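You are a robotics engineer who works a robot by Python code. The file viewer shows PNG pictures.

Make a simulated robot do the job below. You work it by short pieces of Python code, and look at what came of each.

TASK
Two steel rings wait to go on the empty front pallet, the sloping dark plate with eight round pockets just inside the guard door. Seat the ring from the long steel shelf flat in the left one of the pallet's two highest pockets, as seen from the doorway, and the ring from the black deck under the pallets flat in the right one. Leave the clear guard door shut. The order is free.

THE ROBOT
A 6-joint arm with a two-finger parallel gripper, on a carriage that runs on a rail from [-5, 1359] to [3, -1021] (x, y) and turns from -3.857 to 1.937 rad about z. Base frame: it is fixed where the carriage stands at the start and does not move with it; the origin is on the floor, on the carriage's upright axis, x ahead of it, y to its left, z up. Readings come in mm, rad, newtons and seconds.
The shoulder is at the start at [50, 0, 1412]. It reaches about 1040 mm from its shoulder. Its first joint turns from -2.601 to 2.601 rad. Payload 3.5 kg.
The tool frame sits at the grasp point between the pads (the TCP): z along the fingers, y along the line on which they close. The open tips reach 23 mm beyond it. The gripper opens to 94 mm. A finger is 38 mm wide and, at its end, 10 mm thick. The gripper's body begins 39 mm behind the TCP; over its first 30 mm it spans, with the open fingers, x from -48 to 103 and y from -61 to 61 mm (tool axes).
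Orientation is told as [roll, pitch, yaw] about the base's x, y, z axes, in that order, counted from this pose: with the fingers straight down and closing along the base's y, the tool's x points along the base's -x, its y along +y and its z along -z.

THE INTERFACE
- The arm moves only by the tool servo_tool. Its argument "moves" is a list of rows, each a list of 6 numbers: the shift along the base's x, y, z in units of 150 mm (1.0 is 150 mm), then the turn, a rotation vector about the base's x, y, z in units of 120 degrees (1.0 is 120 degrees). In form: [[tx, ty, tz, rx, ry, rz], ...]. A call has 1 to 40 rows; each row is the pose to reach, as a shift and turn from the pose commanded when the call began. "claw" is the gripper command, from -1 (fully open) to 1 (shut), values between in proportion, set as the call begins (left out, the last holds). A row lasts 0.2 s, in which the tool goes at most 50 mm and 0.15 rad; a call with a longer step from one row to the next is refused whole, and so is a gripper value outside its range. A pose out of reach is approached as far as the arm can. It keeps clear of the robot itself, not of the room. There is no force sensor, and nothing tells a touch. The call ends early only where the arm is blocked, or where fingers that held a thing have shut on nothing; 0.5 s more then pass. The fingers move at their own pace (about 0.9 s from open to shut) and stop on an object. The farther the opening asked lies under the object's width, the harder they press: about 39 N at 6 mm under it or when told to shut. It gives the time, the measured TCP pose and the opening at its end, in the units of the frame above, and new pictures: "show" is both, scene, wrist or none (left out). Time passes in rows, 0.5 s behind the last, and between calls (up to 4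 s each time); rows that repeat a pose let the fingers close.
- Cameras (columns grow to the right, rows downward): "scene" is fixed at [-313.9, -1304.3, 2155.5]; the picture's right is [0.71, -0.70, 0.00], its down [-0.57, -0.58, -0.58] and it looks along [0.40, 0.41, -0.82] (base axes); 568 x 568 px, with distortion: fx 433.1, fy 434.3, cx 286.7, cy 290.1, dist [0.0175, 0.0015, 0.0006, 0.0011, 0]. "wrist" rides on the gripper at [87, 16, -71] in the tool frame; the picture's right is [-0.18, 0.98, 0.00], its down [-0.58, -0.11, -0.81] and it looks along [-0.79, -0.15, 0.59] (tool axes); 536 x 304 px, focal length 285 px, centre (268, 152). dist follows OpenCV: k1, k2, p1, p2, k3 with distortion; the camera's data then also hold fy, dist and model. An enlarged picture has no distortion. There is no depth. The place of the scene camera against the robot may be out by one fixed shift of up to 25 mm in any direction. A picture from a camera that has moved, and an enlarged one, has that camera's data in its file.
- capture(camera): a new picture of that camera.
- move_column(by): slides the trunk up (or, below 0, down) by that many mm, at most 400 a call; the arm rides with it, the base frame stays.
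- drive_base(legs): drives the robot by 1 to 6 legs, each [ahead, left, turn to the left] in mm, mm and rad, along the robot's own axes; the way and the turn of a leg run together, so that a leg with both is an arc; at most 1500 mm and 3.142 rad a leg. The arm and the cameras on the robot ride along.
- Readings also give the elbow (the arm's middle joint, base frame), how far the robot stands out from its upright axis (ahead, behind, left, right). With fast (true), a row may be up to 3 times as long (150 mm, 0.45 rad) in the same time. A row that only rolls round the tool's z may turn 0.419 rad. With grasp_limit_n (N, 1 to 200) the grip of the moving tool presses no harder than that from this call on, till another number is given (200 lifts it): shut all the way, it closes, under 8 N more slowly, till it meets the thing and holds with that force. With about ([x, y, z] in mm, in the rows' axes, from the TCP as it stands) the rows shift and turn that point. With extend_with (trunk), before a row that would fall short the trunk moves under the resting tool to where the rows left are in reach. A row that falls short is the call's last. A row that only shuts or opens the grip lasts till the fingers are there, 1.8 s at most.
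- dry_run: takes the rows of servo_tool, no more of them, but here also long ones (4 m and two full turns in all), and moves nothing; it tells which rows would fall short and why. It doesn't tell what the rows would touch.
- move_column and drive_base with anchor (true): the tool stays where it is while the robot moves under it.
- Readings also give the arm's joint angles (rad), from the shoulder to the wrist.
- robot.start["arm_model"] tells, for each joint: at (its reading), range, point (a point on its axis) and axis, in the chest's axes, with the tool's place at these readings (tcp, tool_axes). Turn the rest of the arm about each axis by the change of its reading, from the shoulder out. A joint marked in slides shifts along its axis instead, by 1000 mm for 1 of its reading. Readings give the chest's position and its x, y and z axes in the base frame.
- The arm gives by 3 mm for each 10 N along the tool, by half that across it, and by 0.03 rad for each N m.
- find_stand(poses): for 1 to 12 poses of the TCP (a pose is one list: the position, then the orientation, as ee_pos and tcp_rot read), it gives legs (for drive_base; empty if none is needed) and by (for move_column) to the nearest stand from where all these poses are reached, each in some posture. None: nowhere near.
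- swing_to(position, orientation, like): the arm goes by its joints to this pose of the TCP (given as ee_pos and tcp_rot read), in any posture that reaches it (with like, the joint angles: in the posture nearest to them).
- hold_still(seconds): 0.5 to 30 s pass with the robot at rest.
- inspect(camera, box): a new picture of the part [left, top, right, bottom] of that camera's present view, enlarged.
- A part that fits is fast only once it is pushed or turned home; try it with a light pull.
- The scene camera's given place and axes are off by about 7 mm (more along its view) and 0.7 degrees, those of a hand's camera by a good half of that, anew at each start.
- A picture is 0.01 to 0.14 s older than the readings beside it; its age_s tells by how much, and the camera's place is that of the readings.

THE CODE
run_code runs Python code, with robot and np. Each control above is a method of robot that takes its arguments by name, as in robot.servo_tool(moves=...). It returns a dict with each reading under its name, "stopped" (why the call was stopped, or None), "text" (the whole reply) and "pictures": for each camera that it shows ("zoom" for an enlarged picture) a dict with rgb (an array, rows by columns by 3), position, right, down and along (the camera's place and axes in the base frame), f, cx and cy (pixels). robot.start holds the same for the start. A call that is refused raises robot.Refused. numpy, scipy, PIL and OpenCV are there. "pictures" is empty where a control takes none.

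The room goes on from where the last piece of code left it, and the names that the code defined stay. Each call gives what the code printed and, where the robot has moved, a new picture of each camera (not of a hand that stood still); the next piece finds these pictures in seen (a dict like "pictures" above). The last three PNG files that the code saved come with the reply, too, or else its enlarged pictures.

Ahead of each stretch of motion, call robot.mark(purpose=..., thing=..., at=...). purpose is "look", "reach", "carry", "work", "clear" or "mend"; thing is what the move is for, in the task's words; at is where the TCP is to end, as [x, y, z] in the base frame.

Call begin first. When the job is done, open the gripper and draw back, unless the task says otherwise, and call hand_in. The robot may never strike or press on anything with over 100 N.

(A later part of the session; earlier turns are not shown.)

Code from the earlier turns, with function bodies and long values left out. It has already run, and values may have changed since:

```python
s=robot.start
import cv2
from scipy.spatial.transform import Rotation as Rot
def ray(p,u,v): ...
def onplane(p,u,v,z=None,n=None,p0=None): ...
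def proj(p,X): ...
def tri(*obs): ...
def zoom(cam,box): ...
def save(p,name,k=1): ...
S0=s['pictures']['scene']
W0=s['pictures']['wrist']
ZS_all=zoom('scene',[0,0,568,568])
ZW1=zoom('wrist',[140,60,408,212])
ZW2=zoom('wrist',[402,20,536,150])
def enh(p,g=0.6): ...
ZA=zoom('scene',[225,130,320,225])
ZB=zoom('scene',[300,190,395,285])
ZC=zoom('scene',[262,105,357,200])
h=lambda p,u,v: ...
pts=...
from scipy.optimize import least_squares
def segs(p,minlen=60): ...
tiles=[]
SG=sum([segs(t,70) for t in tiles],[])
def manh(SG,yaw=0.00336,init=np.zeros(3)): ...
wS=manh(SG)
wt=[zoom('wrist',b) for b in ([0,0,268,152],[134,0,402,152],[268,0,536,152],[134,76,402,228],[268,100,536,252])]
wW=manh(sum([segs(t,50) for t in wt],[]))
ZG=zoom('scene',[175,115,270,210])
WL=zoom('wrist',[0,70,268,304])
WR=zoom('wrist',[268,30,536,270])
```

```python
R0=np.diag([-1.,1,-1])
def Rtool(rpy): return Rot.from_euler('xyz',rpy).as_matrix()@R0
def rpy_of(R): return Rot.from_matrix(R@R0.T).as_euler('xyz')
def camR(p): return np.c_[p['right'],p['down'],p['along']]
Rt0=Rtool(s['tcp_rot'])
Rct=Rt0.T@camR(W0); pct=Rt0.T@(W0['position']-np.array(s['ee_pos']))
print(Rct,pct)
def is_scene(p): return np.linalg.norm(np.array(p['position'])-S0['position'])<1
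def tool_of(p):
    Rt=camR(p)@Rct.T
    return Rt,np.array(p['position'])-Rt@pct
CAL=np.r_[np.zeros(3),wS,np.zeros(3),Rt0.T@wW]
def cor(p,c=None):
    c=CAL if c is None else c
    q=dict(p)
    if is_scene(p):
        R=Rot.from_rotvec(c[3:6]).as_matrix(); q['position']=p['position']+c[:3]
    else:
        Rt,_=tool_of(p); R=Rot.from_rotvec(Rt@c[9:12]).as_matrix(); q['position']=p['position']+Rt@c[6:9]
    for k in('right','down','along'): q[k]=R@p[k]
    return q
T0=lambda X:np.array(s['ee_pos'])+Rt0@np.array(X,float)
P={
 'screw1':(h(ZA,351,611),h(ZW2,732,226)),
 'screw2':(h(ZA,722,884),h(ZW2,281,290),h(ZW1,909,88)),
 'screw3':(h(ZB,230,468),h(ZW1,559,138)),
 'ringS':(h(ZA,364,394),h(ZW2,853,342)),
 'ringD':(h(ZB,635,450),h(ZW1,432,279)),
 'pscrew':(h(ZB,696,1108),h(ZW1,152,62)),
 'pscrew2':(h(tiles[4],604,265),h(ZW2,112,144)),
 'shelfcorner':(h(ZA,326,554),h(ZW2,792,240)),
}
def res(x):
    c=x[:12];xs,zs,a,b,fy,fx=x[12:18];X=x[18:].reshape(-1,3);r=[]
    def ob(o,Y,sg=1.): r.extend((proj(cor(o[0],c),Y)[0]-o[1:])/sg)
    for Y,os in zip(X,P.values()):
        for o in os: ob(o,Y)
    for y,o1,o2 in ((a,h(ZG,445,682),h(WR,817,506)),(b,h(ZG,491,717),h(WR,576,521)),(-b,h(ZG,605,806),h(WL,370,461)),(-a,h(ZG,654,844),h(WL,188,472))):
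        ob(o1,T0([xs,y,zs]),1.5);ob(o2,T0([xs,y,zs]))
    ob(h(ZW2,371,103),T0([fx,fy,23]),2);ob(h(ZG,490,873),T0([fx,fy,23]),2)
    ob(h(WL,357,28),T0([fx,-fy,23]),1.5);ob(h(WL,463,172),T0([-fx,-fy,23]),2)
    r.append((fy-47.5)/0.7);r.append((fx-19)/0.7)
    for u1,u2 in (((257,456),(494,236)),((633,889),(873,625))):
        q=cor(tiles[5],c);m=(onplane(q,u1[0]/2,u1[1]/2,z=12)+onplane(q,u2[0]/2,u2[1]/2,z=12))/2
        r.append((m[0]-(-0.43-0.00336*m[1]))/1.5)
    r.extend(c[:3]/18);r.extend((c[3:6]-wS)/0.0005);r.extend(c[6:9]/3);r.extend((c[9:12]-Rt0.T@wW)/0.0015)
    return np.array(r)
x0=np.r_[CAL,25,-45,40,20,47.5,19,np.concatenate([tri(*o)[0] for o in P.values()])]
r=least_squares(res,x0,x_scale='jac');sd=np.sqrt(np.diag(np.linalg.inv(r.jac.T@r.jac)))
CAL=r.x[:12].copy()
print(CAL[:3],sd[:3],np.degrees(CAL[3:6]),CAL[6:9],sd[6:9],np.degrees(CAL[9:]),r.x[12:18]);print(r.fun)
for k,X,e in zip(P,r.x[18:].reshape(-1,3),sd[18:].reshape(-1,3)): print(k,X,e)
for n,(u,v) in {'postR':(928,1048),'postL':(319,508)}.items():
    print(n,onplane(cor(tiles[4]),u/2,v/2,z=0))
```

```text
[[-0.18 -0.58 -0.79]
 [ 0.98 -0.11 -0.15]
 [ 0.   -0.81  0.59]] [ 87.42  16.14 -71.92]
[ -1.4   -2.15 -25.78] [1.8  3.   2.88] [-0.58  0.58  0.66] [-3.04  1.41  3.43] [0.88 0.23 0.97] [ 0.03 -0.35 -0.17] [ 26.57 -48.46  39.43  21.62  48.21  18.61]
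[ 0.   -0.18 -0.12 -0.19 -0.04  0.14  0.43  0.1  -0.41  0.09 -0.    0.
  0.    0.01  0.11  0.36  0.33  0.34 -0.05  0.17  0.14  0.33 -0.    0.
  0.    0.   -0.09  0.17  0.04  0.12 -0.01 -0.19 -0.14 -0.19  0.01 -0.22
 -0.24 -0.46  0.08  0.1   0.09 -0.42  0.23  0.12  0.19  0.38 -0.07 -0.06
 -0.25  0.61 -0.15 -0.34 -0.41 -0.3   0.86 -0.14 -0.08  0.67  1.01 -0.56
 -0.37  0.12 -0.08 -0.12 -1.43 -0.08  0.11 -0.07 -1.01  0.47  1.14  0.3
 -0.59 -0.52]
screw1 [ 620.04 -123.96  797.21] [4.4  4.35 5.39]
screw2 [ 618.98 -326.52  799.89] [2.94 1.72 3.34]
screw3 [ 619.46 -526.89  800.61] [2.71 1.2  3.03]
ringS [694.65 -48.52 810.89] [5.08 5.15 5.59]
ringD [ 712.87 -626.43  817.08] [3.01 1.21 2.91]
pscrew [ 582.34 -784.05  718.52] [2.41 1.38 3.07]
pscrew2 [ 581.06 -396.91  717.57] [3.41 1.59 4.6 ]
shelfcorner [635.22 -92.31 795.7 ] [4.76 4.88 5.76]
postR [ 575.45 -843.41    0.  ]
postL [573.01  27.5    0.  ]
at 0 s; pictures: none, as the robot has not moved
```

```python
q=cor(ZC)
w1=onplane(q,350/2,908/2,z=802);w2=onplane(q,733/2,949/2,z=802);print(w1,w2,np.degrees(np.arctan2(*(w2-w1)[[1,0]])))
def frame(az,sl):
    u=np.array([np.cos(az)*np.cos(sl),np.sin(az)*np.cos(sl),np.sin(sl)]);v=np.array([-np.sin(az),np.cos(az),0]);return u,v,np.cross(u,v)
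def resP(x):
    c=x[:3];u,v,n=frame(*x[3:5]);L,Wd,s1,s2=x[5:9];r=[]
    for (a,b),px in (((-L,Wd),(197,491)),((-L,-Wd),(122,772)),((L,-Wd),(941,482)),((L,Wd),(977,190)),((s1,0),(343,561)),((s2,0),(716,421))):
        r.extend(proj(q,c+a*u+b*v)[0]-np.array(px)/2)
    r.append((w1-c)@v);r.append((w2-c)@v)
    return r
r=least_squares(resP,[780,-280,1000,-0.7,0.5,170,80,-80,80]);print(r.x,np.degrees(r.x[3:5]),r.fun)
PC=r.x[:3];PU,PV,PN=frame(*r.x[3:5]);print(PU,PV,PN)
def loc(u,v,q=q,off=0):
    X=onplane(q,u/2,v/2,n=PN,p0=PC+off*PN);return np.array([(X-PC)@PU,(X-PC)@PV])
def circ(Pn):
    Pn=np.array(Pn);A=np.c_[2*Pn,np.ones(len(Pn))];sol=np.linalg.lstsq(A,(Pn**2).sum(1),rcond=None)[0];c=sol[:2];R=np.sqrt(sol[2]+c@c);return c,R,np.linalg.norm(Pn-c,axis=1)-R
print(circ([loc(*p) for p in [(741,350),(775,378),(917,268),(882,239),(800,270),(860,348)]]))
print(circ([loc(*p) for p in [(715,500),(750,530),(895,415),(860,386),(780,413),(840,498)]]))
print(circ([loc(*p) for p in [(157,712),(190,738),(319,627),(288,601)]]))
qq=cor(ZB)
print(circ([onplane(qq,u/2,v/2,z=818)[:2] for u,v in [(553,450),(718,452),(635,391),(637,513)]]))
print(circ([onplane(qq,u/2,v/2,z=818)[:2] for u,v in [(572,450),(699,452),(635,405),(637,497)]]))
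qq=cor(ZA)
print(circ([onplane(qq,u/2,v/2,z=818)[:2] for u,v in [(292,396),(436,394),(365,346),(364,445)]]))
ZD1=zoom('scene',[330,250,425,345]);ZD2=zoom('scene',[430,430,568,568]);ZD3=zoom('scene',[380,10,490,120])
save(enh(ZD1,0.8),'a.png',2);save(enh(ZD2,0.7),'b.png',2);save(enh(ZD3,0.7),'c.png',2)
```

```text
[ 735.83 -243.02  802.  ] [ 822.88 -357.69  802.  ] -52.796164670270315
[ 775.13 -294.82  997.92   -0.92    0.51  154.32   77.59  -79.17   65.84] [-52.66  29.46] [-0.56 -0.21  0.54  0.22 -0.66 -0.3   0.57 -0.02 -0.08 -0.23  0.2   0.53
  0.17 -0.17]
[ 0.53 -0.69  0.49] [0.8  0.61 0.  ] [-0.3   0.39  0.87]
(array([103.06,  41.34]), np.float64(32.7995425965677), array([-0.2 ,  0.33, -0.59,  0.75, -0.34,  0.04]))
(array([102.69, -38.5 ]), np.float64(32.83853789950606), array([-0.31,  0.36, -0.55,  0.62, -0.17,  0.04]))
(array([-114.47,  -41.37]), np.float64(32.75951579003717), array([-0.29,  0.3 , -0.31,  0.3 ]))
(array([ 711.97, -627.41]), np.float64(27.937342242184037), array([ 0.05,  0.05, -0.05, -0.05]))
(array([ 712.21, -627.16]), np.float64(21.28363947965226), array([ 0.25,  0.25, -0.25, -0.26]))
(array([689.06, -55.41]), np.float64(28.14047599383385), array([-0.57, -0.58,  0.56,  0.56]))
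at 0 s; pictures: a.png, b.png, c.png
```

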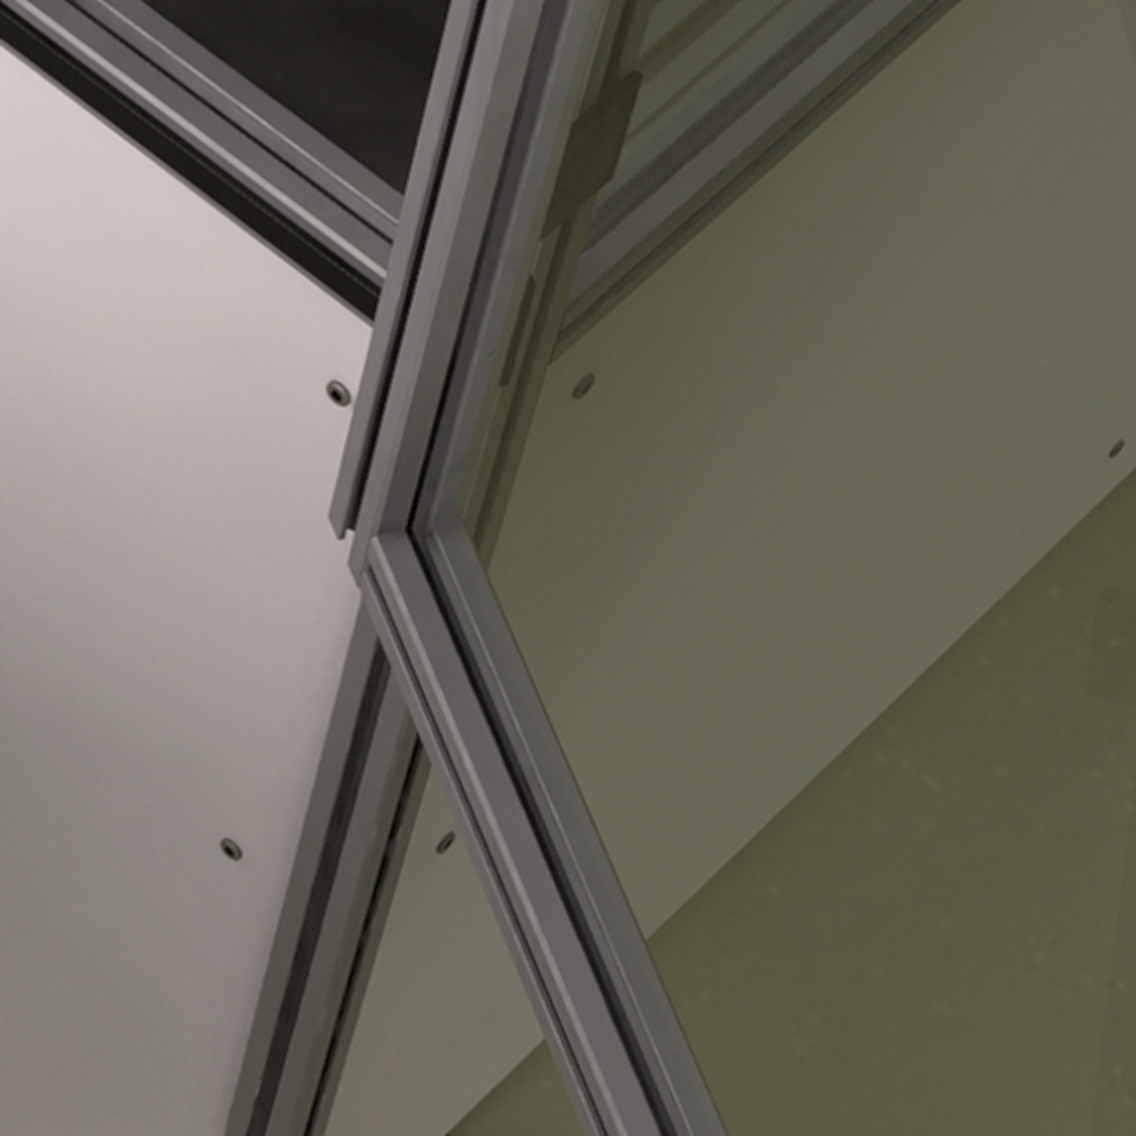

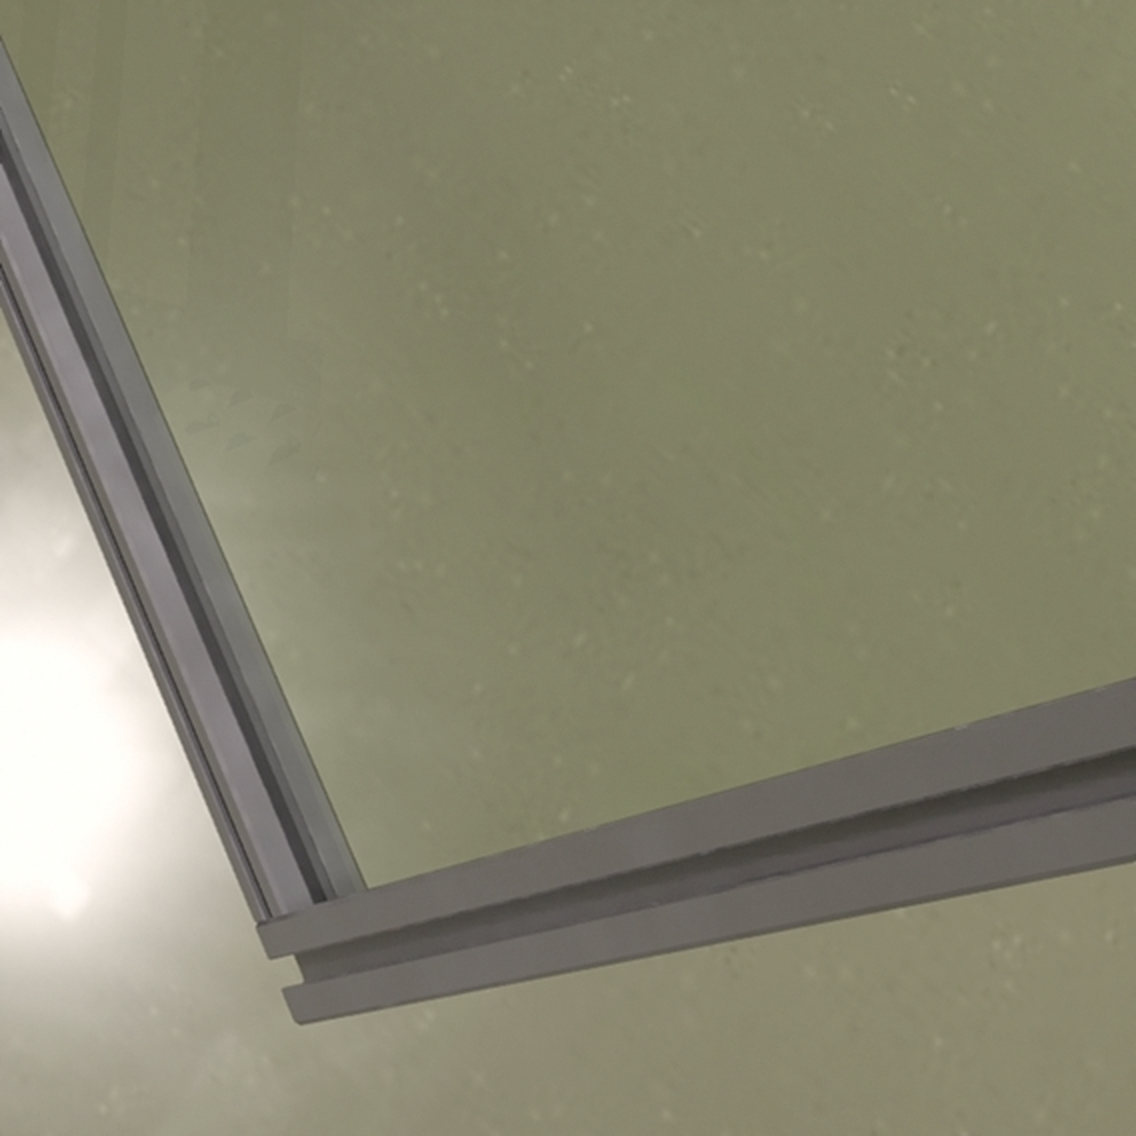

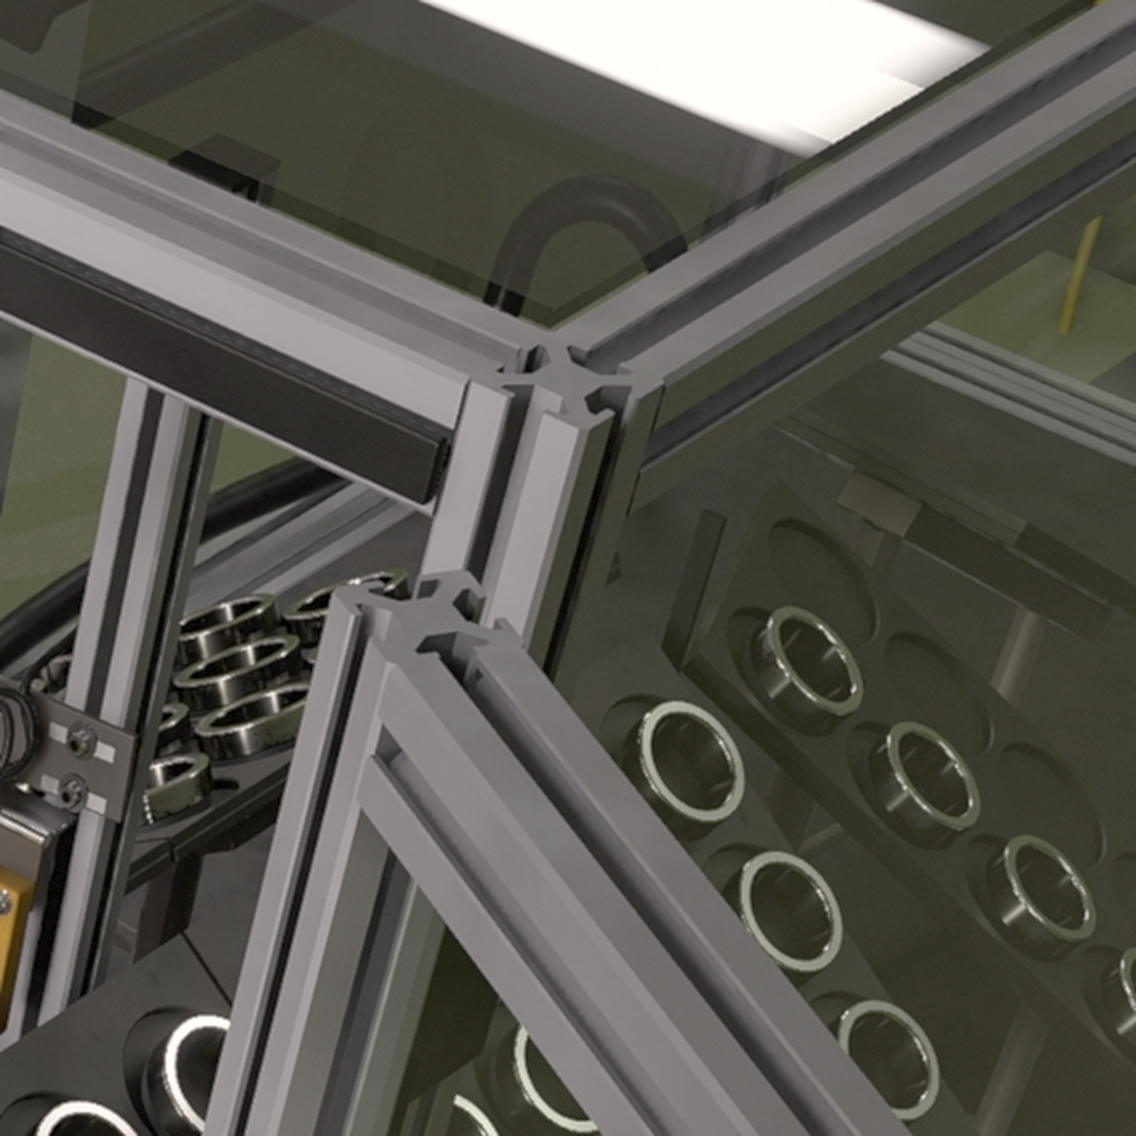

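```python
WD=zoom('wrist',[60,20,220,130])
ZL=zoom('scene',[150,0,280,130])
ZI=zoom('scene',[290,0,440,190])
save(enh(WD,0.7),'a.png',2);save(enh(ZL,0.7),'b.png',2);save(enh(ZI,0.7),'c.png',2)
print(onplane(cor(ZD3),585/2,428/2,n=[1,0,0],p0=[576,0,0]))
```

```text
[ 576.   -844.   1643.87]
at 0 s; pictures: a.png, b.png, c.png
```

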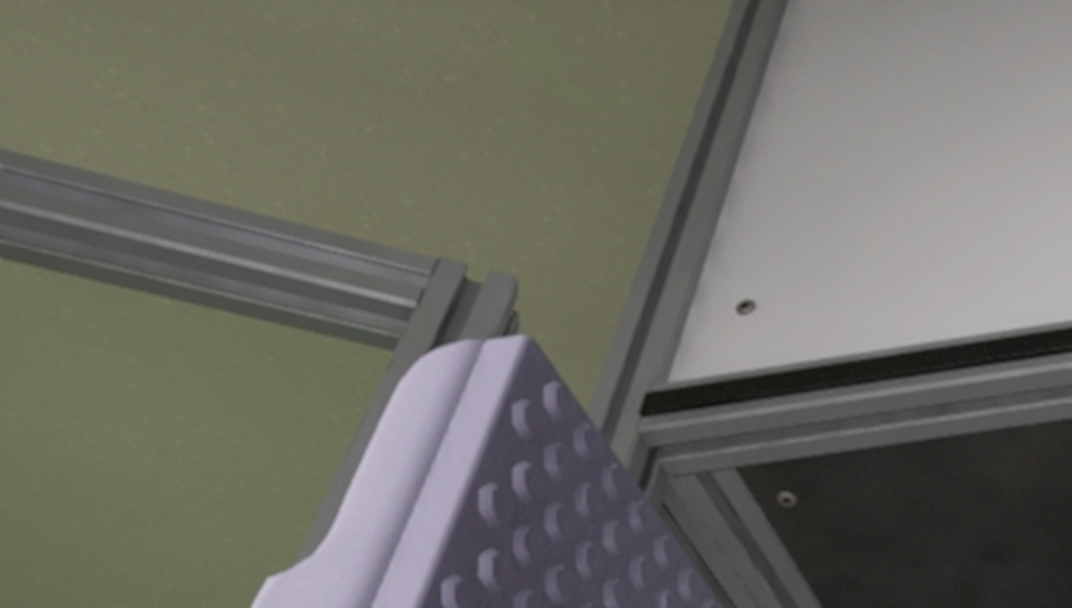

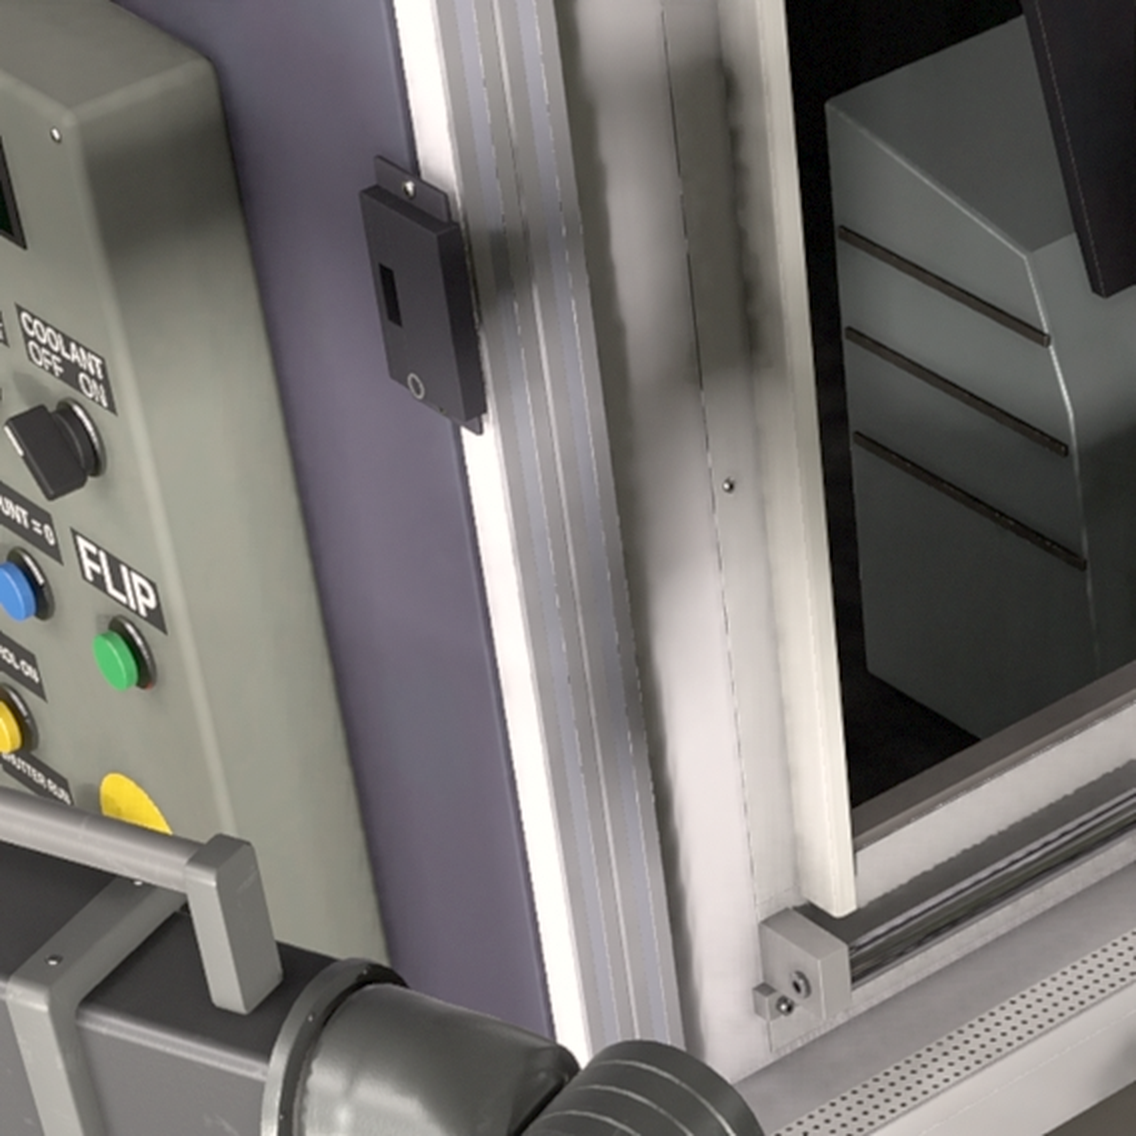

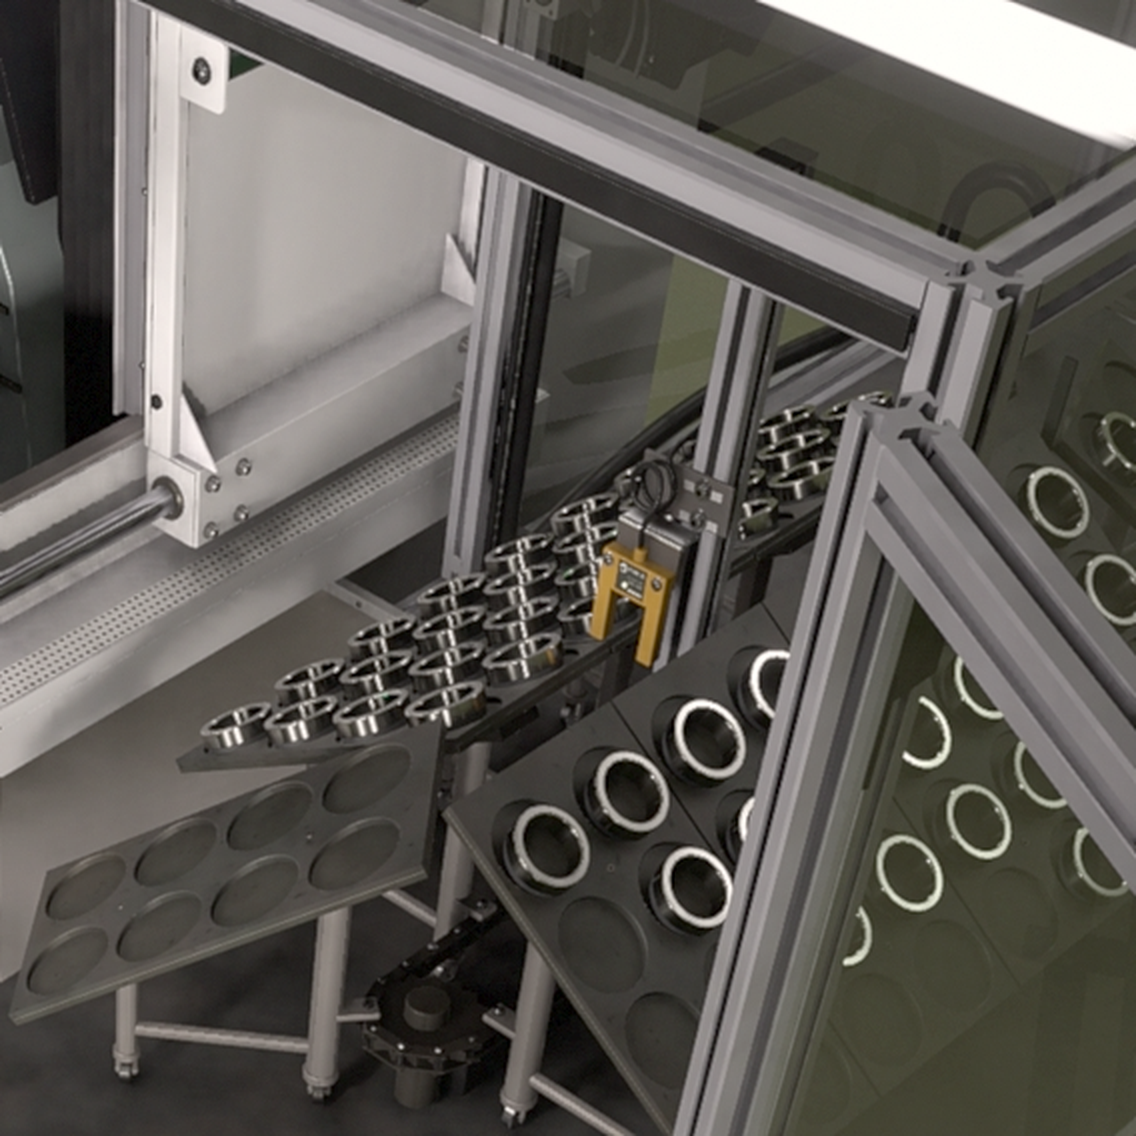

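```python
def tr(*os): return tri(*[(cor(p),u/2,v/2) for p,u,v in os])
def op(p,u,v,z=None,x=None,y=None):
    if x is not None: return onplane(cor(p),u/2,v/2,n=[1,0,0],p0=[x,0,0])
    if y is not None: return onplane(cor(p),u/2,v/2,n=[0,1,0],p0=[0,y,0])
    return onplane(cor(p),u/2,v/2,z=z)
print('stile bottom a',*tr((ZD1,329,517),(WD,516,274)))
print('stile bottom b',*tr((ZD1,360,589),(WD,438,258)))
zb=tr((ZD1,360,589),(WD,438,258))[0][2]
print('free end',op(ZD2,258,925,z=zb),op(ZD2,299,1024,z=zb))
a=tr((ZD1,329,517),(WD,516,274))[0]
t=op(ZD3,338,590,x=a[0]);print('top',t)
for uv in [(338,590),(467,571),(388,660),(522,640)]: print(op(ZD3,*uv,z=t[2]))
print('post');
for uv in [(467,378),(585,428),(665,383),(548,338)]: print(op(ZD3,*uv,z=1644))
print('lintel low',op(ZD3,430,512,x=576),'seal',op(ZD3,440,440,x=570),op(ZD3,428,503,x=570))
print('switch',op(ZL,376,156,x=572),op(ZL,447,194,x=572),op(ZL,480,433,x=572),op(ZL,361,192,x=557),op(ZL,437,235,x=557))
print('sill',op(ZA,270,590,x=605),op(ZA,1000,1136,x=605),*tr((ZD1,338,393),(WD,745,306)),op(WD,665,477,x=605),op(WD,640,420,x=576))
print('wall lower edge',op(ZA,160,243,z=800),op(ZA,565,0,z=800),op(ZW2,1070,404,z=800),op(ZW2,915,606,z=800))
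for z in (850,880,900,920,940):print(z,op(ZA,160,243,z=z),op(ZA,565,0,z=z),op(ZW2,1070,404,z=z),op(ZW2,915,606,z=z))
d=robot.dry_run(moves=[[3,-0.9,0,0,0,0],[3,-0.9,-1,0,0,0],[3,-0.9,-2.7,0,0,0]]);print(d['text'])
print(robot.find_stand(poses=[[712,-627,826,0,0,0]]))
print(robot.find_stand(poses=[[712,-627,826,0,0,0],[712,-627,1026,0,0,0]]))
```

```text
stile bottom a [ 505.09 -836.39  779.83] [0.1, 0.1]
stile bottom b [ 490.5  -861.4   782.01] [0.3, 0.3]
free end [   93.73 -1554.53   782.01] [   79.59 -1579.23   782.01]
top [ 505.09 -836.7  1633.6 ]
[ 505.09 -836.7  1633.6 ]
[ 530.08 -850.68 1633.6 ]
[ 491.12 -859.61 1633.6 ]
[ 516.69 -873.95 1633.6 ]
post
[ 574.78 -814.93 1644.  ]
[ 575.76 -844.12 1644.  ]
[ 603.13 -845.08 1644.  ]
[ 600.88 -816.96 1644.  ]
lintel low [ 576.   -813.61 1614.76] seal [ 570.   -814.98 1632.8 ] [ 570.   -815.92 1619.78]
switch [ 572.     82.86 1417.44] [ 572.     36.89 1418.28] [ 572.     39.38 1325.77] [ 557.     74.41 1411.55] [ 557.     25.44 1411.76]
sill [605.   -95.07 798.11] [ 605.   -480.4   798.39] [ 582.16 -784.43  718.27] [0.1, 0.1] [ 605.   -816.96  801.08] [ 576.   -815.25  795.17]
wall lower edge [705.14  86.76 800.  ] [927.83  89.81 800.  ] [775.02  92.61 800.  ] [959.67  96.95 800.  ]
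850 [666.77  34.37 850.  ] [881.09  37.31 850.  ] [714.03  37.38 850.  ] [880.51  41.29 850.  ]
880 [643.74   2.94 880.  ] [853.04   5.8  880.  ] [677.44   4.24 880.  ] [833.01   7.9  880.  ]
900 [628.4  -18.02 900.  ] [834.35 -15.2  900.  ] [653.05 -17.85 900.  ] [801.35 -14.37 900.  ]
920 [613.05 -38.97 920.  ] [815.65 -36.2  920.  ] [628.65 -39.94 920.  ] [769.68 -36.63 920.  ]
940 [597.7  -59.93 940.  ] [796.95 -57.2  940.  ] [604.26 -62.03 940.  ] [738.02 -58.89 940.  ]
would fall short: row 1, 2, 3 (row 1: joint 2, 3 at its end (1 is at the shoulder); short by 22.0 mm and 0.0 rad; no clear posture reaches the last pose from here; with extend_with the robot looks for a place from which the rows are in reach)
{'stopped': None, 'text': 'legs: None\nby: None', 'legs': None, 'by': None, 'pictures': {}}
{'stopped': None, 'text': 'legs: None\nby: None', 'legs': None, 'by': None, 'pictures': {}}
at 0 s; pictures: scene, wrist
```

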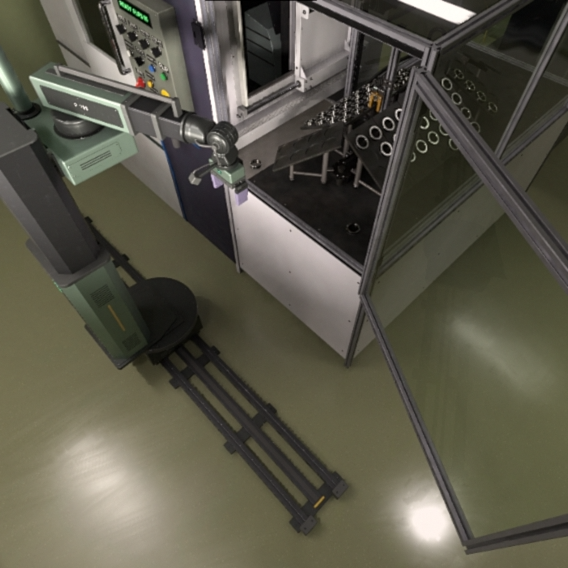

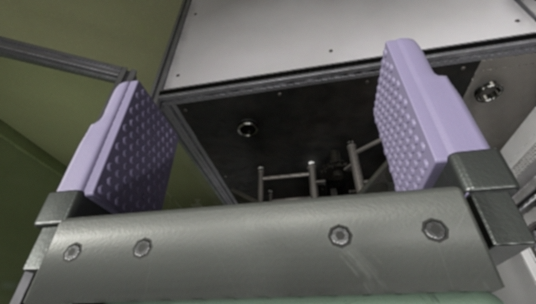

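```python
for dz in (-20,-40,-60,-100,-200,-400,25):
    d=robot.dry_run(moves=[[1,0,dz/150,0,0,0]]);print(dz,d['text'])
print({k:v for k,v in d.items()})
for P_ in ([712,-627,826,0,0,0],[689,-55,826,0,0,0],[689,-55,1239,0,0,0],[500,-400,1100,0,0,0],[712,-627,1100,0,0,0],[712,-400,1200,0,0,0]):
    print(P_,robot.find_stand(poses=[P_])['text'])
print(robot.find_stand(poses=[[500,-400,1100,0,0,0],[500,-400,900,0,0,0]])['text'])
print([m for m in dir(robot) if not m.startswith('_')])
```

```text
-20 would fall short: row 1 (row 1: the arm can't take that pose from this posture; short by 133.0 mm and 0.0 rad; no clear posture reaches the last pose from here; with extend_with the robot looks for a place from which the rows are in reach)
-40 would fall short: row 1 (row 1: the arm can't take that pose from this posture; short by 146.0 mm and 0.0 rad; no clear posture reaches the last pose from here; with extend_with the robot looks for a place from which the rows are in reach)
-60 would fall short: row 1 (row 1: the arm can't take that pose from this posture; short by 158.0 mm and 0.0 rad; no clear posture reaches the last pose from here; with extend_with the robot looks for a place from which the rows are in reach)
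-100 would fall short: row 1 (row 1: the arm can't take that pose from this posture; short by 179.0 mm and 0.0 rad; the last pose is in reach with the trunk moved by -100.0 mm; with extend_with the robot looks for a place from which the rows are in reach)
-200 would fall short: row 1 (row 1: the arm can't take that pose from this posture; short by 249.0 mm and 0.0 rad; the last pose is in reach with the trunk moved by -200.0 mm; with extend_with the robot looks for a place from which the rows are in reach)
-400 would fall short: row 1 (row 1: the arm can't take that pose from this posture; short by 427.0 mm and 0.0 rad; the last pose is in reach with the trunk moved by -400.0 mm; with extend_with the robot looks for a place from which the rows are in reach)
25 would fall short: row 1 (row 1: the arm can't take that pose from this posture; short by 143.0 mm and 0.0 rad; no clear posture reaches the last pose from here; with extend_with the robot looks for a place from which the rows are in reach)
{'stopped': None, 'text': "would fall short: row 1 (row 1: the arm can't take that pose from this posture; short by 143.0 mm and 0.0 rad; no clear posture reaches the last pose from here; with extend_with the robot looks for a place from which the rows are in reach)", 'would fall short': "row 1 (row 1: the arm can't take that pose from this posture; short by 143.0 mm and 0.0 rad; no clear posture reaches the last pose from here; with extend_with the robot looks for a place from which the rows are in reach)", 'pictures': {}}
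[712, -627, 826, 0, 0, 0] legs: None
by: None
[689, -55, 826, 0, 0, 0] legs: None
by: None
[689, -55, 1239, 0, 0, 0] legs: []
by: 0.0
[500, -400, 1100, 0, 0, 0] legs: None
by: None
[712, -627, 1100, 0, 0, 0] legs: None
by: None
[712, -400, 1200, 0, 0, 0] legs: None
by: None
legs: None
by: None
['Refused', 'start']
at 0 s; pictures: scene, wrist
```

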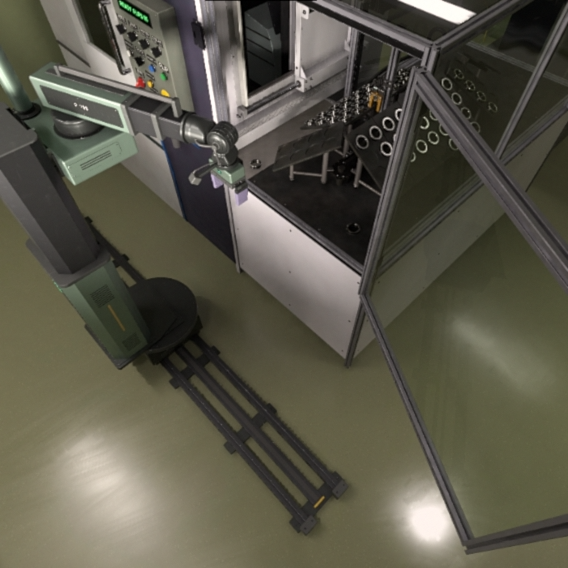

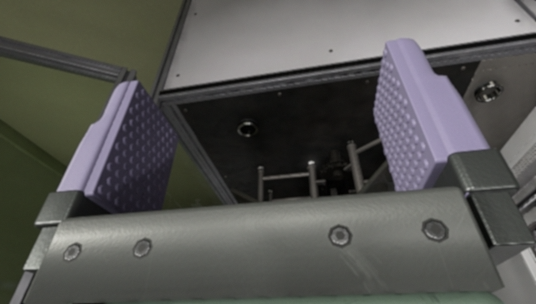

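```python
for dz in (0,-1,-2,-3,-5,-8,-12):
    d=robot.dry_run(moves=[[0.3,0,dz/150,0,0,0]]);print(dz,d['text'])
d=robot.dry_run(moves=[[0,0,-20/150,0,0,0]]);print(d['text'])
try:
    d=robot.dry_run(moves=[[0.2,0,-20/150,0,0,0],[0.4,0,-40/150,0,0,0]],extend_with='trunk');print(d['text'])
except Exception as e: print(e)
ZK=zoom('scene',[0,30,190,220]);save(enh(ZK,0.7),'a.png',2)
ZM=zoom('scene',[215,70,320,175]);save(enh(ZM,0.9),'b.png',2)
WM=zoom('wrist',[440,50,536,250]);save(enh(WM,0.7),'c.png',2)
```

```text
0 every row is in reach
-1 every row is in reach
-2 every row is in reach
-3 would fall short: row 1 (row 1: the arm can't take that pose from this posture; short by 12.0 mm and 0.0 rad; no clear posture reaches the last pose from here; with extend_with the robot looks for a place from which the rows are in reach)
-5 would fall short: row 1 (row 1: the arm can't take that pose from this posture; short by 23.0 mm and 0.0 rad; no clear posture reaches the last pose from here; with extend_with the robot looks for a place from which the rows are in reach)
-8 would fall short: row 1 (row 1: the arm can't take that pose from this posture; short by 35.0 mm and 0.0 rad; no clear posture reaches the last pose from here; with extend_with the robot looks for a place from which the rows are in reach)
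-12 would fall short: row 1 (row 1: the arm can't take that pose from this posture; short by 41.0 mm and 0.0 rad; no clear posture reaches the last pose from here; with extend_with the robot looks for a place from which the rows are in reach)
would fall short: row 1 (row 1: the arm can't take that pose from this posture; short by 20.0 mm and 0.0 rad; no clear posture reaches the last pose from here; with extend_with the robot looks for a place from which the rows are in reach)
would fall short: row 1, 2 (row 1: the arm can't take that pose from this posture; short by 35.0 mm and 0.0 rad; no clear posture reaches the last pose from here; with extend_with the robot looks for a place from which the rows are in reach)
at 0 s; pictures: scene, wrist, a.png, b.png, c.png
```

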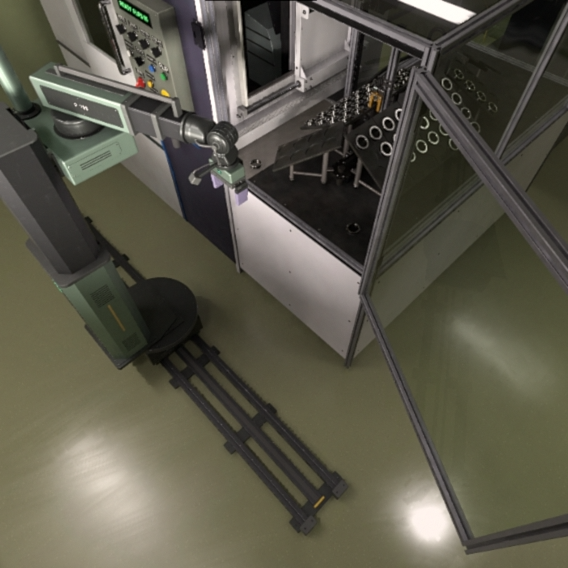

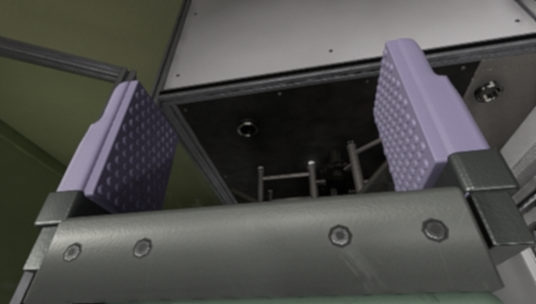

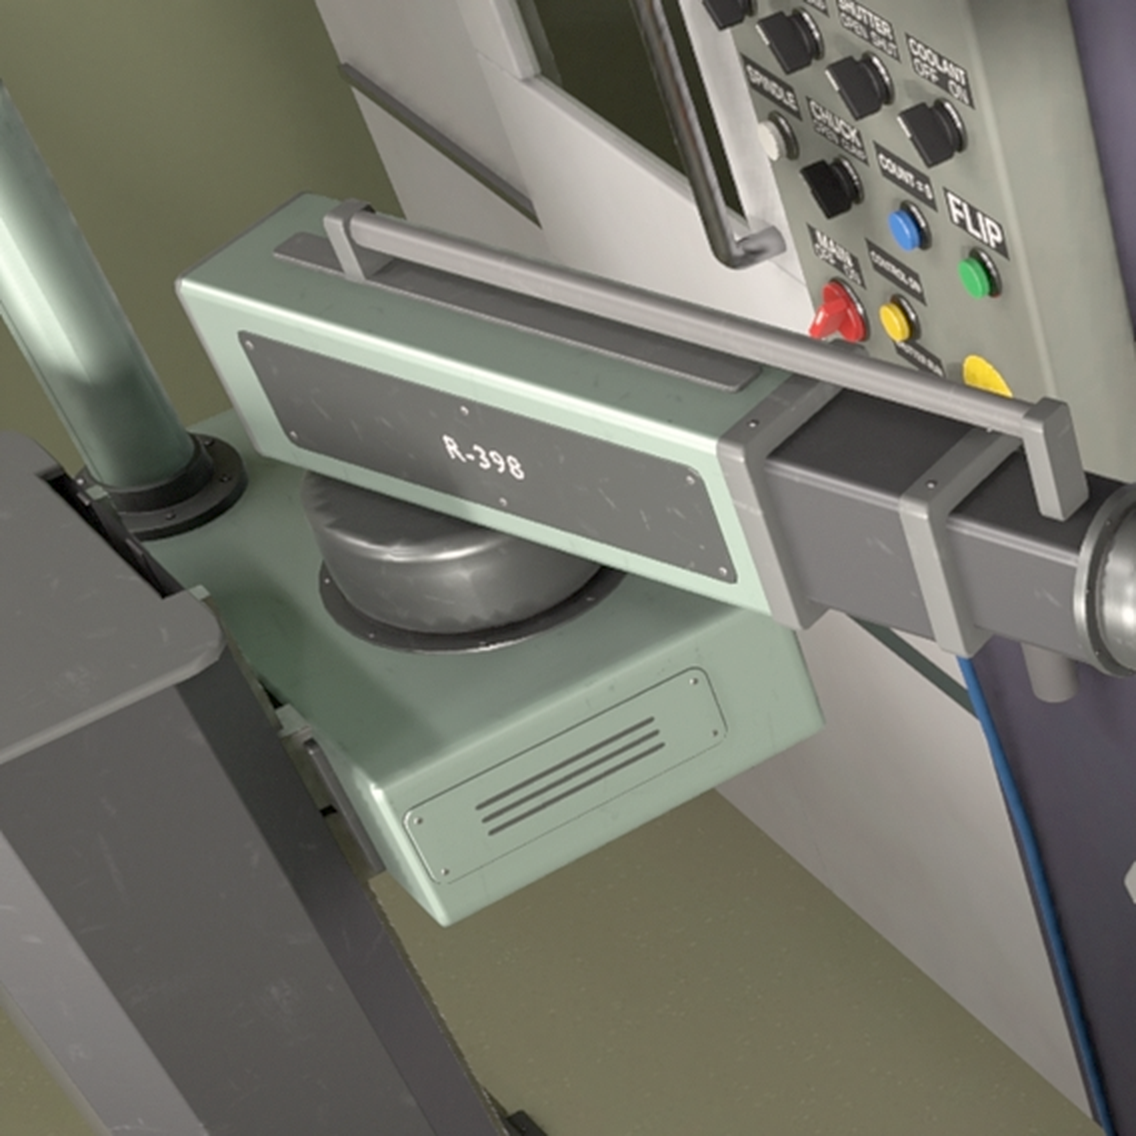

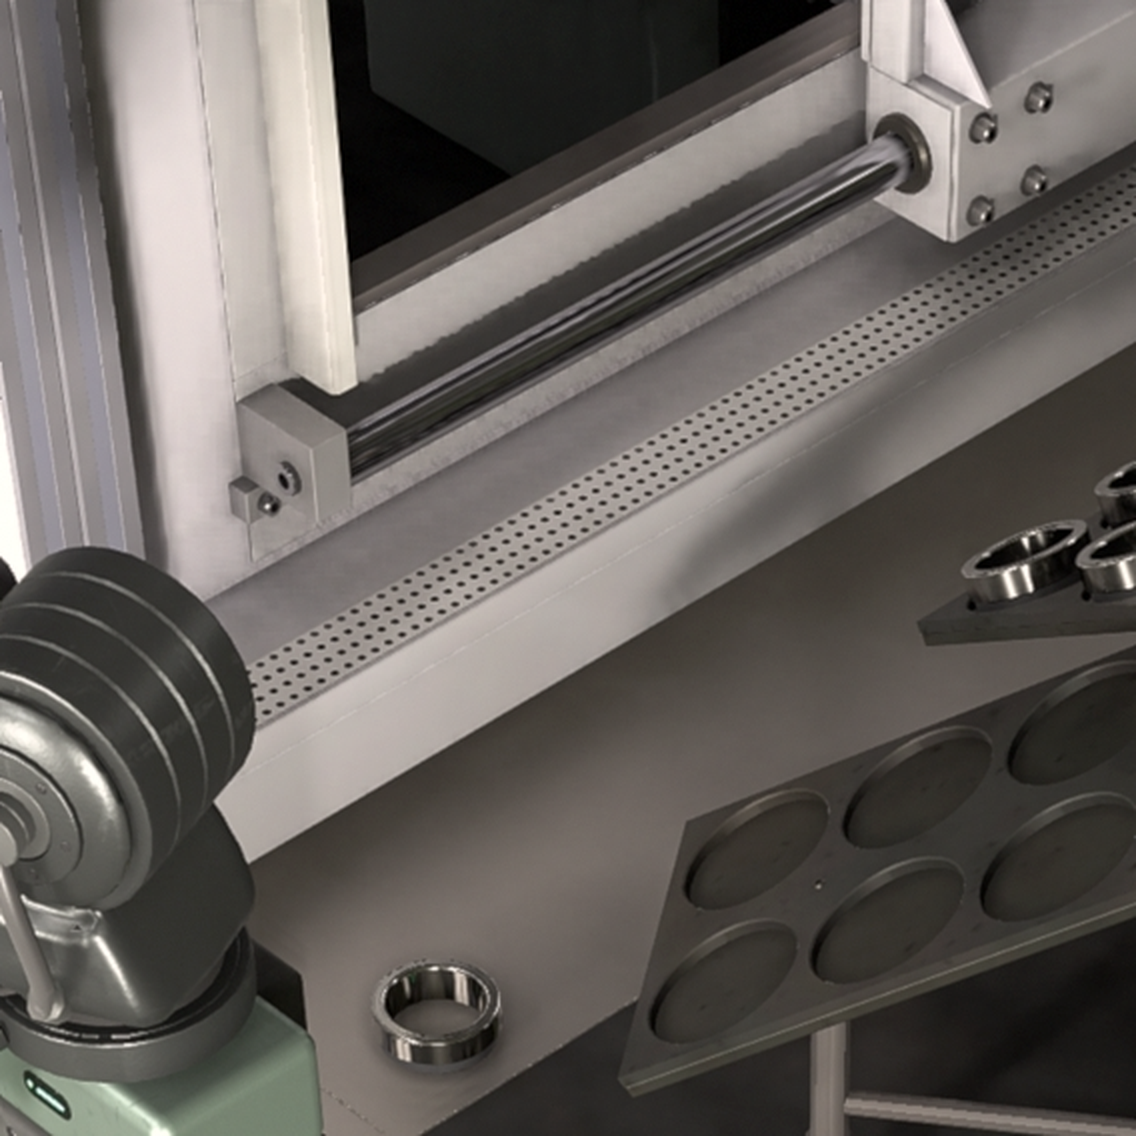

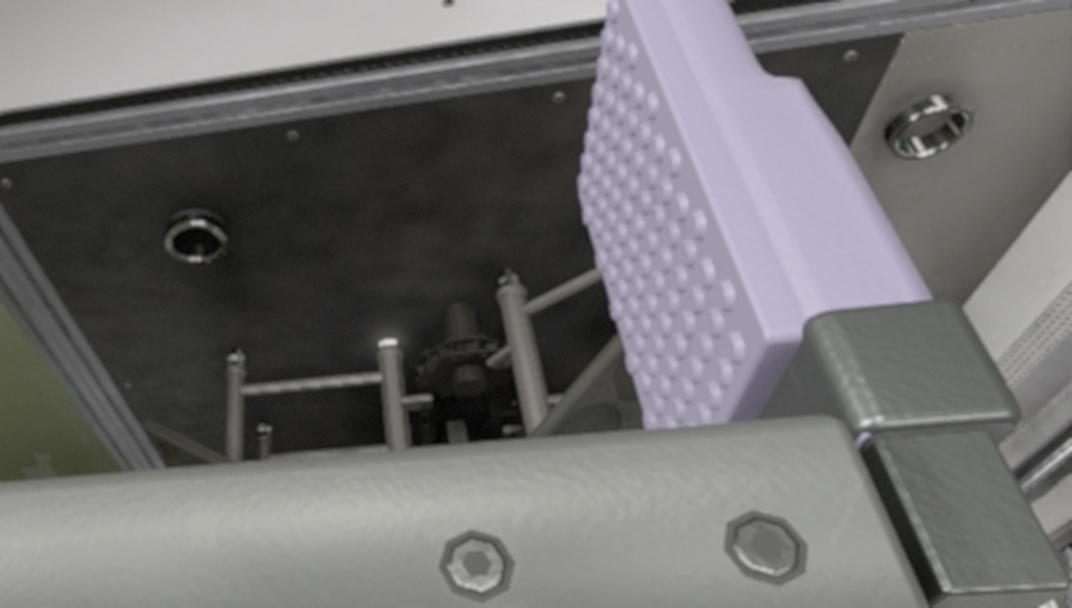

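```python
for yw in (45,57,70):
    a=op(ZM,205,600,y=yw);b=op(ZM,258,728,z=a[2]);c=op(ZM,250,862,y=b[1]);print(yw,a,b,c)
    a=op(ZM,237,402,y=yw);b=op(ZM,312,447,x=a[0]);print('  block',a,b,op(ZM,352,510,y=b[1]))
    a=op(ZM,287,365,y=yw);b=op(ZM,337,394,x=a[0]);print('  lip',a,b)
print('post L',op(ZM,30,555,x=573),op(ZM,145,565,y=27.5))
wa=op(ZC,1115,997,z=802);print('right pallet wheel',wa,op(ZW1,684,405,z=802),op(ZW1,484,425,z=802))
print('right pallet corner',op(ZC,985,365,x=wa[0]-78),op(ZI,668,1136,x=wa[0]-78))
print('left pallet low corner',op(ZC,452,272,z=922),'top',op(ZC,1000,235,z=1074))
for y in (-390,):
    print('sensor',op(ZI,640,665,y=y-25),op(ZI,592,635,y=y+25),op(ZI,610,545,y=y+25),op(ZI,730,280,y=y+15))
# robot
print('drum base',op(ZK,470,575,x=50))
for z in (1300,1290): print(z,op(ZK,378,786,z=z),op(ZK,790,625,z=z),'mast',op(ZK,160,485,z=z))
a=op(ZK,378,786,z=1300);print('chest bottom',op(ZK,445,925,y=a[1]),op(ZK,824,718,y=a[1]))
for z in (1470,1500,1520): print('rod',z,op(ZK,1047,405,z=z),op(ZK,348,205,z=z))
for z in (1350,1400): print('coltop',z,op(ZK,225,650,z=z),op(ZK,20,425,z=z))
for z in (700,750,800): print('collar',z,[op(tiles[1],*uv,z=z) for uv in ((632,425),(360,590),(138,340))])
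```

```text
45 [665.72  45.   973.06] [627.89 -32.47 973.06] [616.81 -32.47 915.62]
  block [ 691.95   45.   1048.81] [ 691.95   -0.19 1050.73] [ 708.94   -0.19 1015.43]
  lip [ 718.13   45.   1053.03] [ 718.13   14.84 1054.55]
57 [674.43  57.   962.79] [636.26 -21.16 962.79] [625.09 -21.16 904.83]
  block [ 700.89   57.   1039.21] [ 700.89   11.41 1041.15] [ 718.04   11.41 1005.54]
  lip [ 727.31   57.   1043.47] [ 727.31   26.57 1045.  ]
70 [683.87  70.   951.67] [645.34  -8.9  951.67] [634.05  -8.9  893.16]
  block [ 710.58   70.   1028.82] [ 710.58   23.97 1030.77] [727.89  23.97 994.82]
  lip [ 737.25   70.   1033.11] [ 737.25   39.28 1034.66]
post L [ 573.     26.14 1047.05] [ 626.29   27.5  1016.59]
right pallet wheel [ 905.72 -473.08  802.  ] [ 915.03 -471.64  802.  ] [ 914.59 -633.31  802.  ]
right pallet corner [ 827.72 -435.85 1093.84] [ 827.72 -647.18  958.48]
left pallet low corner [ 914.01 -113.87  922.  ] top [ 904.95 -376.34 1074.  ]
sensor [1048.76 -415.   1082.27] [1059.91 -365.   1076.14] [1062.9  -365.   1140.32] [1128.81 -375.   1292.87]
drum base [  50.     36.09 1271.74]
1300 [ -76.75 -127.76 1300.  ] [ 134.72 -158.79 1300.  ] mast [ -42.46  178.14 1300.  ]
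1290 [ -73.88 -113.55 1290.  ] [ 140.14 -144.96 1290.  ] mast [ -39.17  196.03 1290.  ]
chest bottom [ -79.38 -127.76 1213.75] [ 148.08 -127.76 1218.2 ]
rod 1470 [ 208.41 -339.44 1470.  ] [  66.43   25.03 1470.  ]
rod 1500 [ 184.59 -383.42 1500.  ] [  49.07  -35.52 1500.  ]
rod 1520 [ 168.72 -412.73 1520.  ] [  37.5   -75.89 1520.  ]
coltop 1350 [ -96.03  -58.32 1350.  ] [ -87.39  188.11 1350.  ]
coltop 1400 [-110.09 -138.36 1400.  ] [-102.01   92.27 1400.  ]
collar 700 [array([-57.61,  20.44, 700.  ]), array([-273.82,   23.3 ,  700.  ]), array([-283.45,  351.34,  700.  ])]
collar 750 [array([-66.62, -25.96, 750.  ]), array([-275.27,  -23.2 ,  750.  ]), array([-284.57,  293.36,  750.  ])]
collar 800 [array([-75.63, -72.36, 800.  ]), array([-276.72,  -69.71,  800.  ]), array([-285.68,  235.39,  800.  ])]
at 0 s; pictures: none, as the robot has not moved
```

```python
from scipy.interpolate import CubicSpline
ST={'r':s}
def upd(r,pr=True):
    ST['r']=r
    if pr: print('stopped',r['stopped'],'t',r['time_s'],'ee',r['ee_pos'],r['tcp_rot'],'gap',r['finger_gap'],'q',r['joint angles'],'base',r['robot x, y, heading'],'chest',r['chest position'])
    return r
def now():
    r=ST['r'];R=Rtool(r['tcp_rot']);p=np.array(r['ee_pos'],float);return p,R,p-172*R[:,2]
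def ik(p,R,base=None):
    b=ST['r']['robot x, y, heading'] if base is None else base
    Rb=Rot.from_rotvec([0,0,b[2]]).as_matrix();w=Rb.T@(p-172*R[:,2]-[b[0],b[1],0])-[50,0,0];a=np.arctan2(w[1],w[0])
    M=Rot.from_rotvec([0,0,-a]).as_matrix()@Rb.T@R;z=M[:,2];out=[]
    for sg in(-1,1):
        q6=sg*np.arccos(np.clip(z[0],-1,1));q5=np.arctan2(-sg*z[1],sg*z[2])
        B=Rot.from_rotvec([q5,0,0]).as_matrix()@Rot.from_rotvec([0,-(q6+np.pi/2),0]).as_matrix()@R0
        E=B.T@M;out.append([-a,np.hypot(w[0],w[1]),q5,q6,np.arctan2(E[1,0],E[0,0])])
    return np.array(min(out,key=lambda o:abs(o[2])))
def prof(n,e=0.25):
    t=np.linspace(0,1,401);v=np.minimum(1,np.minimum(t,1-t)/e);v=np.sin(v*np.pi/2)+0.02;c=np.cumsum(v);c=(c-c[0])/(c[-1]-c[0])
    return np.interp(np.arange(1,n+1)/n,t,c)
def plan(p1,R1,via=(),step=42,astep=0.12,nmin=2,rs=(0,1)):
    "wrist centre stays at its height; p1 gives the TCP's x,y at the end; via: wrist x,y"
    p0,Ra,w0=now();w1=np.r_[p1[0],p1[1],0]-172*R1[:,2]
    K=np.array([w0[:2],*via,w1[:2]],float);d=np.r_[0,np.cumsum(np.linalg.norm(np.diff(K,axis=0),axis=1)+1e-6)]
    sp=CubicSpline(d/d[-1],K,bc_type='natural');rv=Rot.from_matrix(R1@Ra.T).as_rotvec()
    for n in range(nmin,200):
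        out=[]
        for t in prof(n):
            R=Rot.from_rotvec(rv*np.clip((t-rs[0])/(rs[1]-rs[0]),0,1)).as_matrix()@Ra;out.append((np.r_[sp(t),w0[2]]+172*R[:,2],R))
        A=[(p0,Ra)]+out
        if max(np.linalg.norm(a[0]-b[0]) for a,b in zip(A,A[1:]))<=step and max(Rot.from_matrix(a[1]@b[1].T).magnitude() for a,b in zip(A,A[1:]))<=astep: return out
def rows(path):
    p0,Ra,_=now()
    return [[float(x) for x in np.r_[(p-p0)/150,Rot.from_matrix(R@Ra.T).as_rotvec()/np.radians(120)]] for p,R in path]
def claw_of(gap): return float(np.clip(1-2*gap/94.,-1,1))
def go(path,**k):
    m=rows(path);d=robot.dry_run(moves=m)
    if 'every row' not in d['text']: raise RuntimeError(d['text'])
    return upd(robot.servo_tool(moves=m,**k))
Rz=lambda deg:Rot.from_rotvec([0,0,np.radians(deg)]).as_matrix()
robot.mark(purpose='reach',thing='the ring on the black deck',at=[712,-627,831])
r=upd(robot.drive_base(legs=[[0,-140,0]]))
WA1=zoom('wrist',[268,60,536,212]);WA0=robot.capture(camera='wrist')['pictures']['wrist']
Rg1=Rz(37.3)@R0
pa=plan([712,-627],Rg1);print(len(pa),ik(*pa[-1]))
r=go(pa,claw=claw_of(80))
```

```text
stopped None t 1.6 ee [239.0, -627.5, 1240.5] [-0.001, 0.0, -0.001] gap 94.1 q [1.199, 0.0, 0.068, 0.054, 0.0, -1.571, -1.199] base [2.5, -137.6, 0.003] chest [0.2, -139.7, 1411.3]
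14 [  0.64 821.34   0.    -1.57  -1.29]
stopped None t 4.8 ee [713.5, -625.3, 1241.0] [0.0, -0.003, 0.654] gap 80.2 q [0.634, 0.0, 0.218, 0.204, 0.003, -1.573, -1.285] base [4.8, -138.4, 0.002] chest [0.7, -139.6, 1411.3]
at 5 s; pictures: scene, wrist, 067_zoom.png
```

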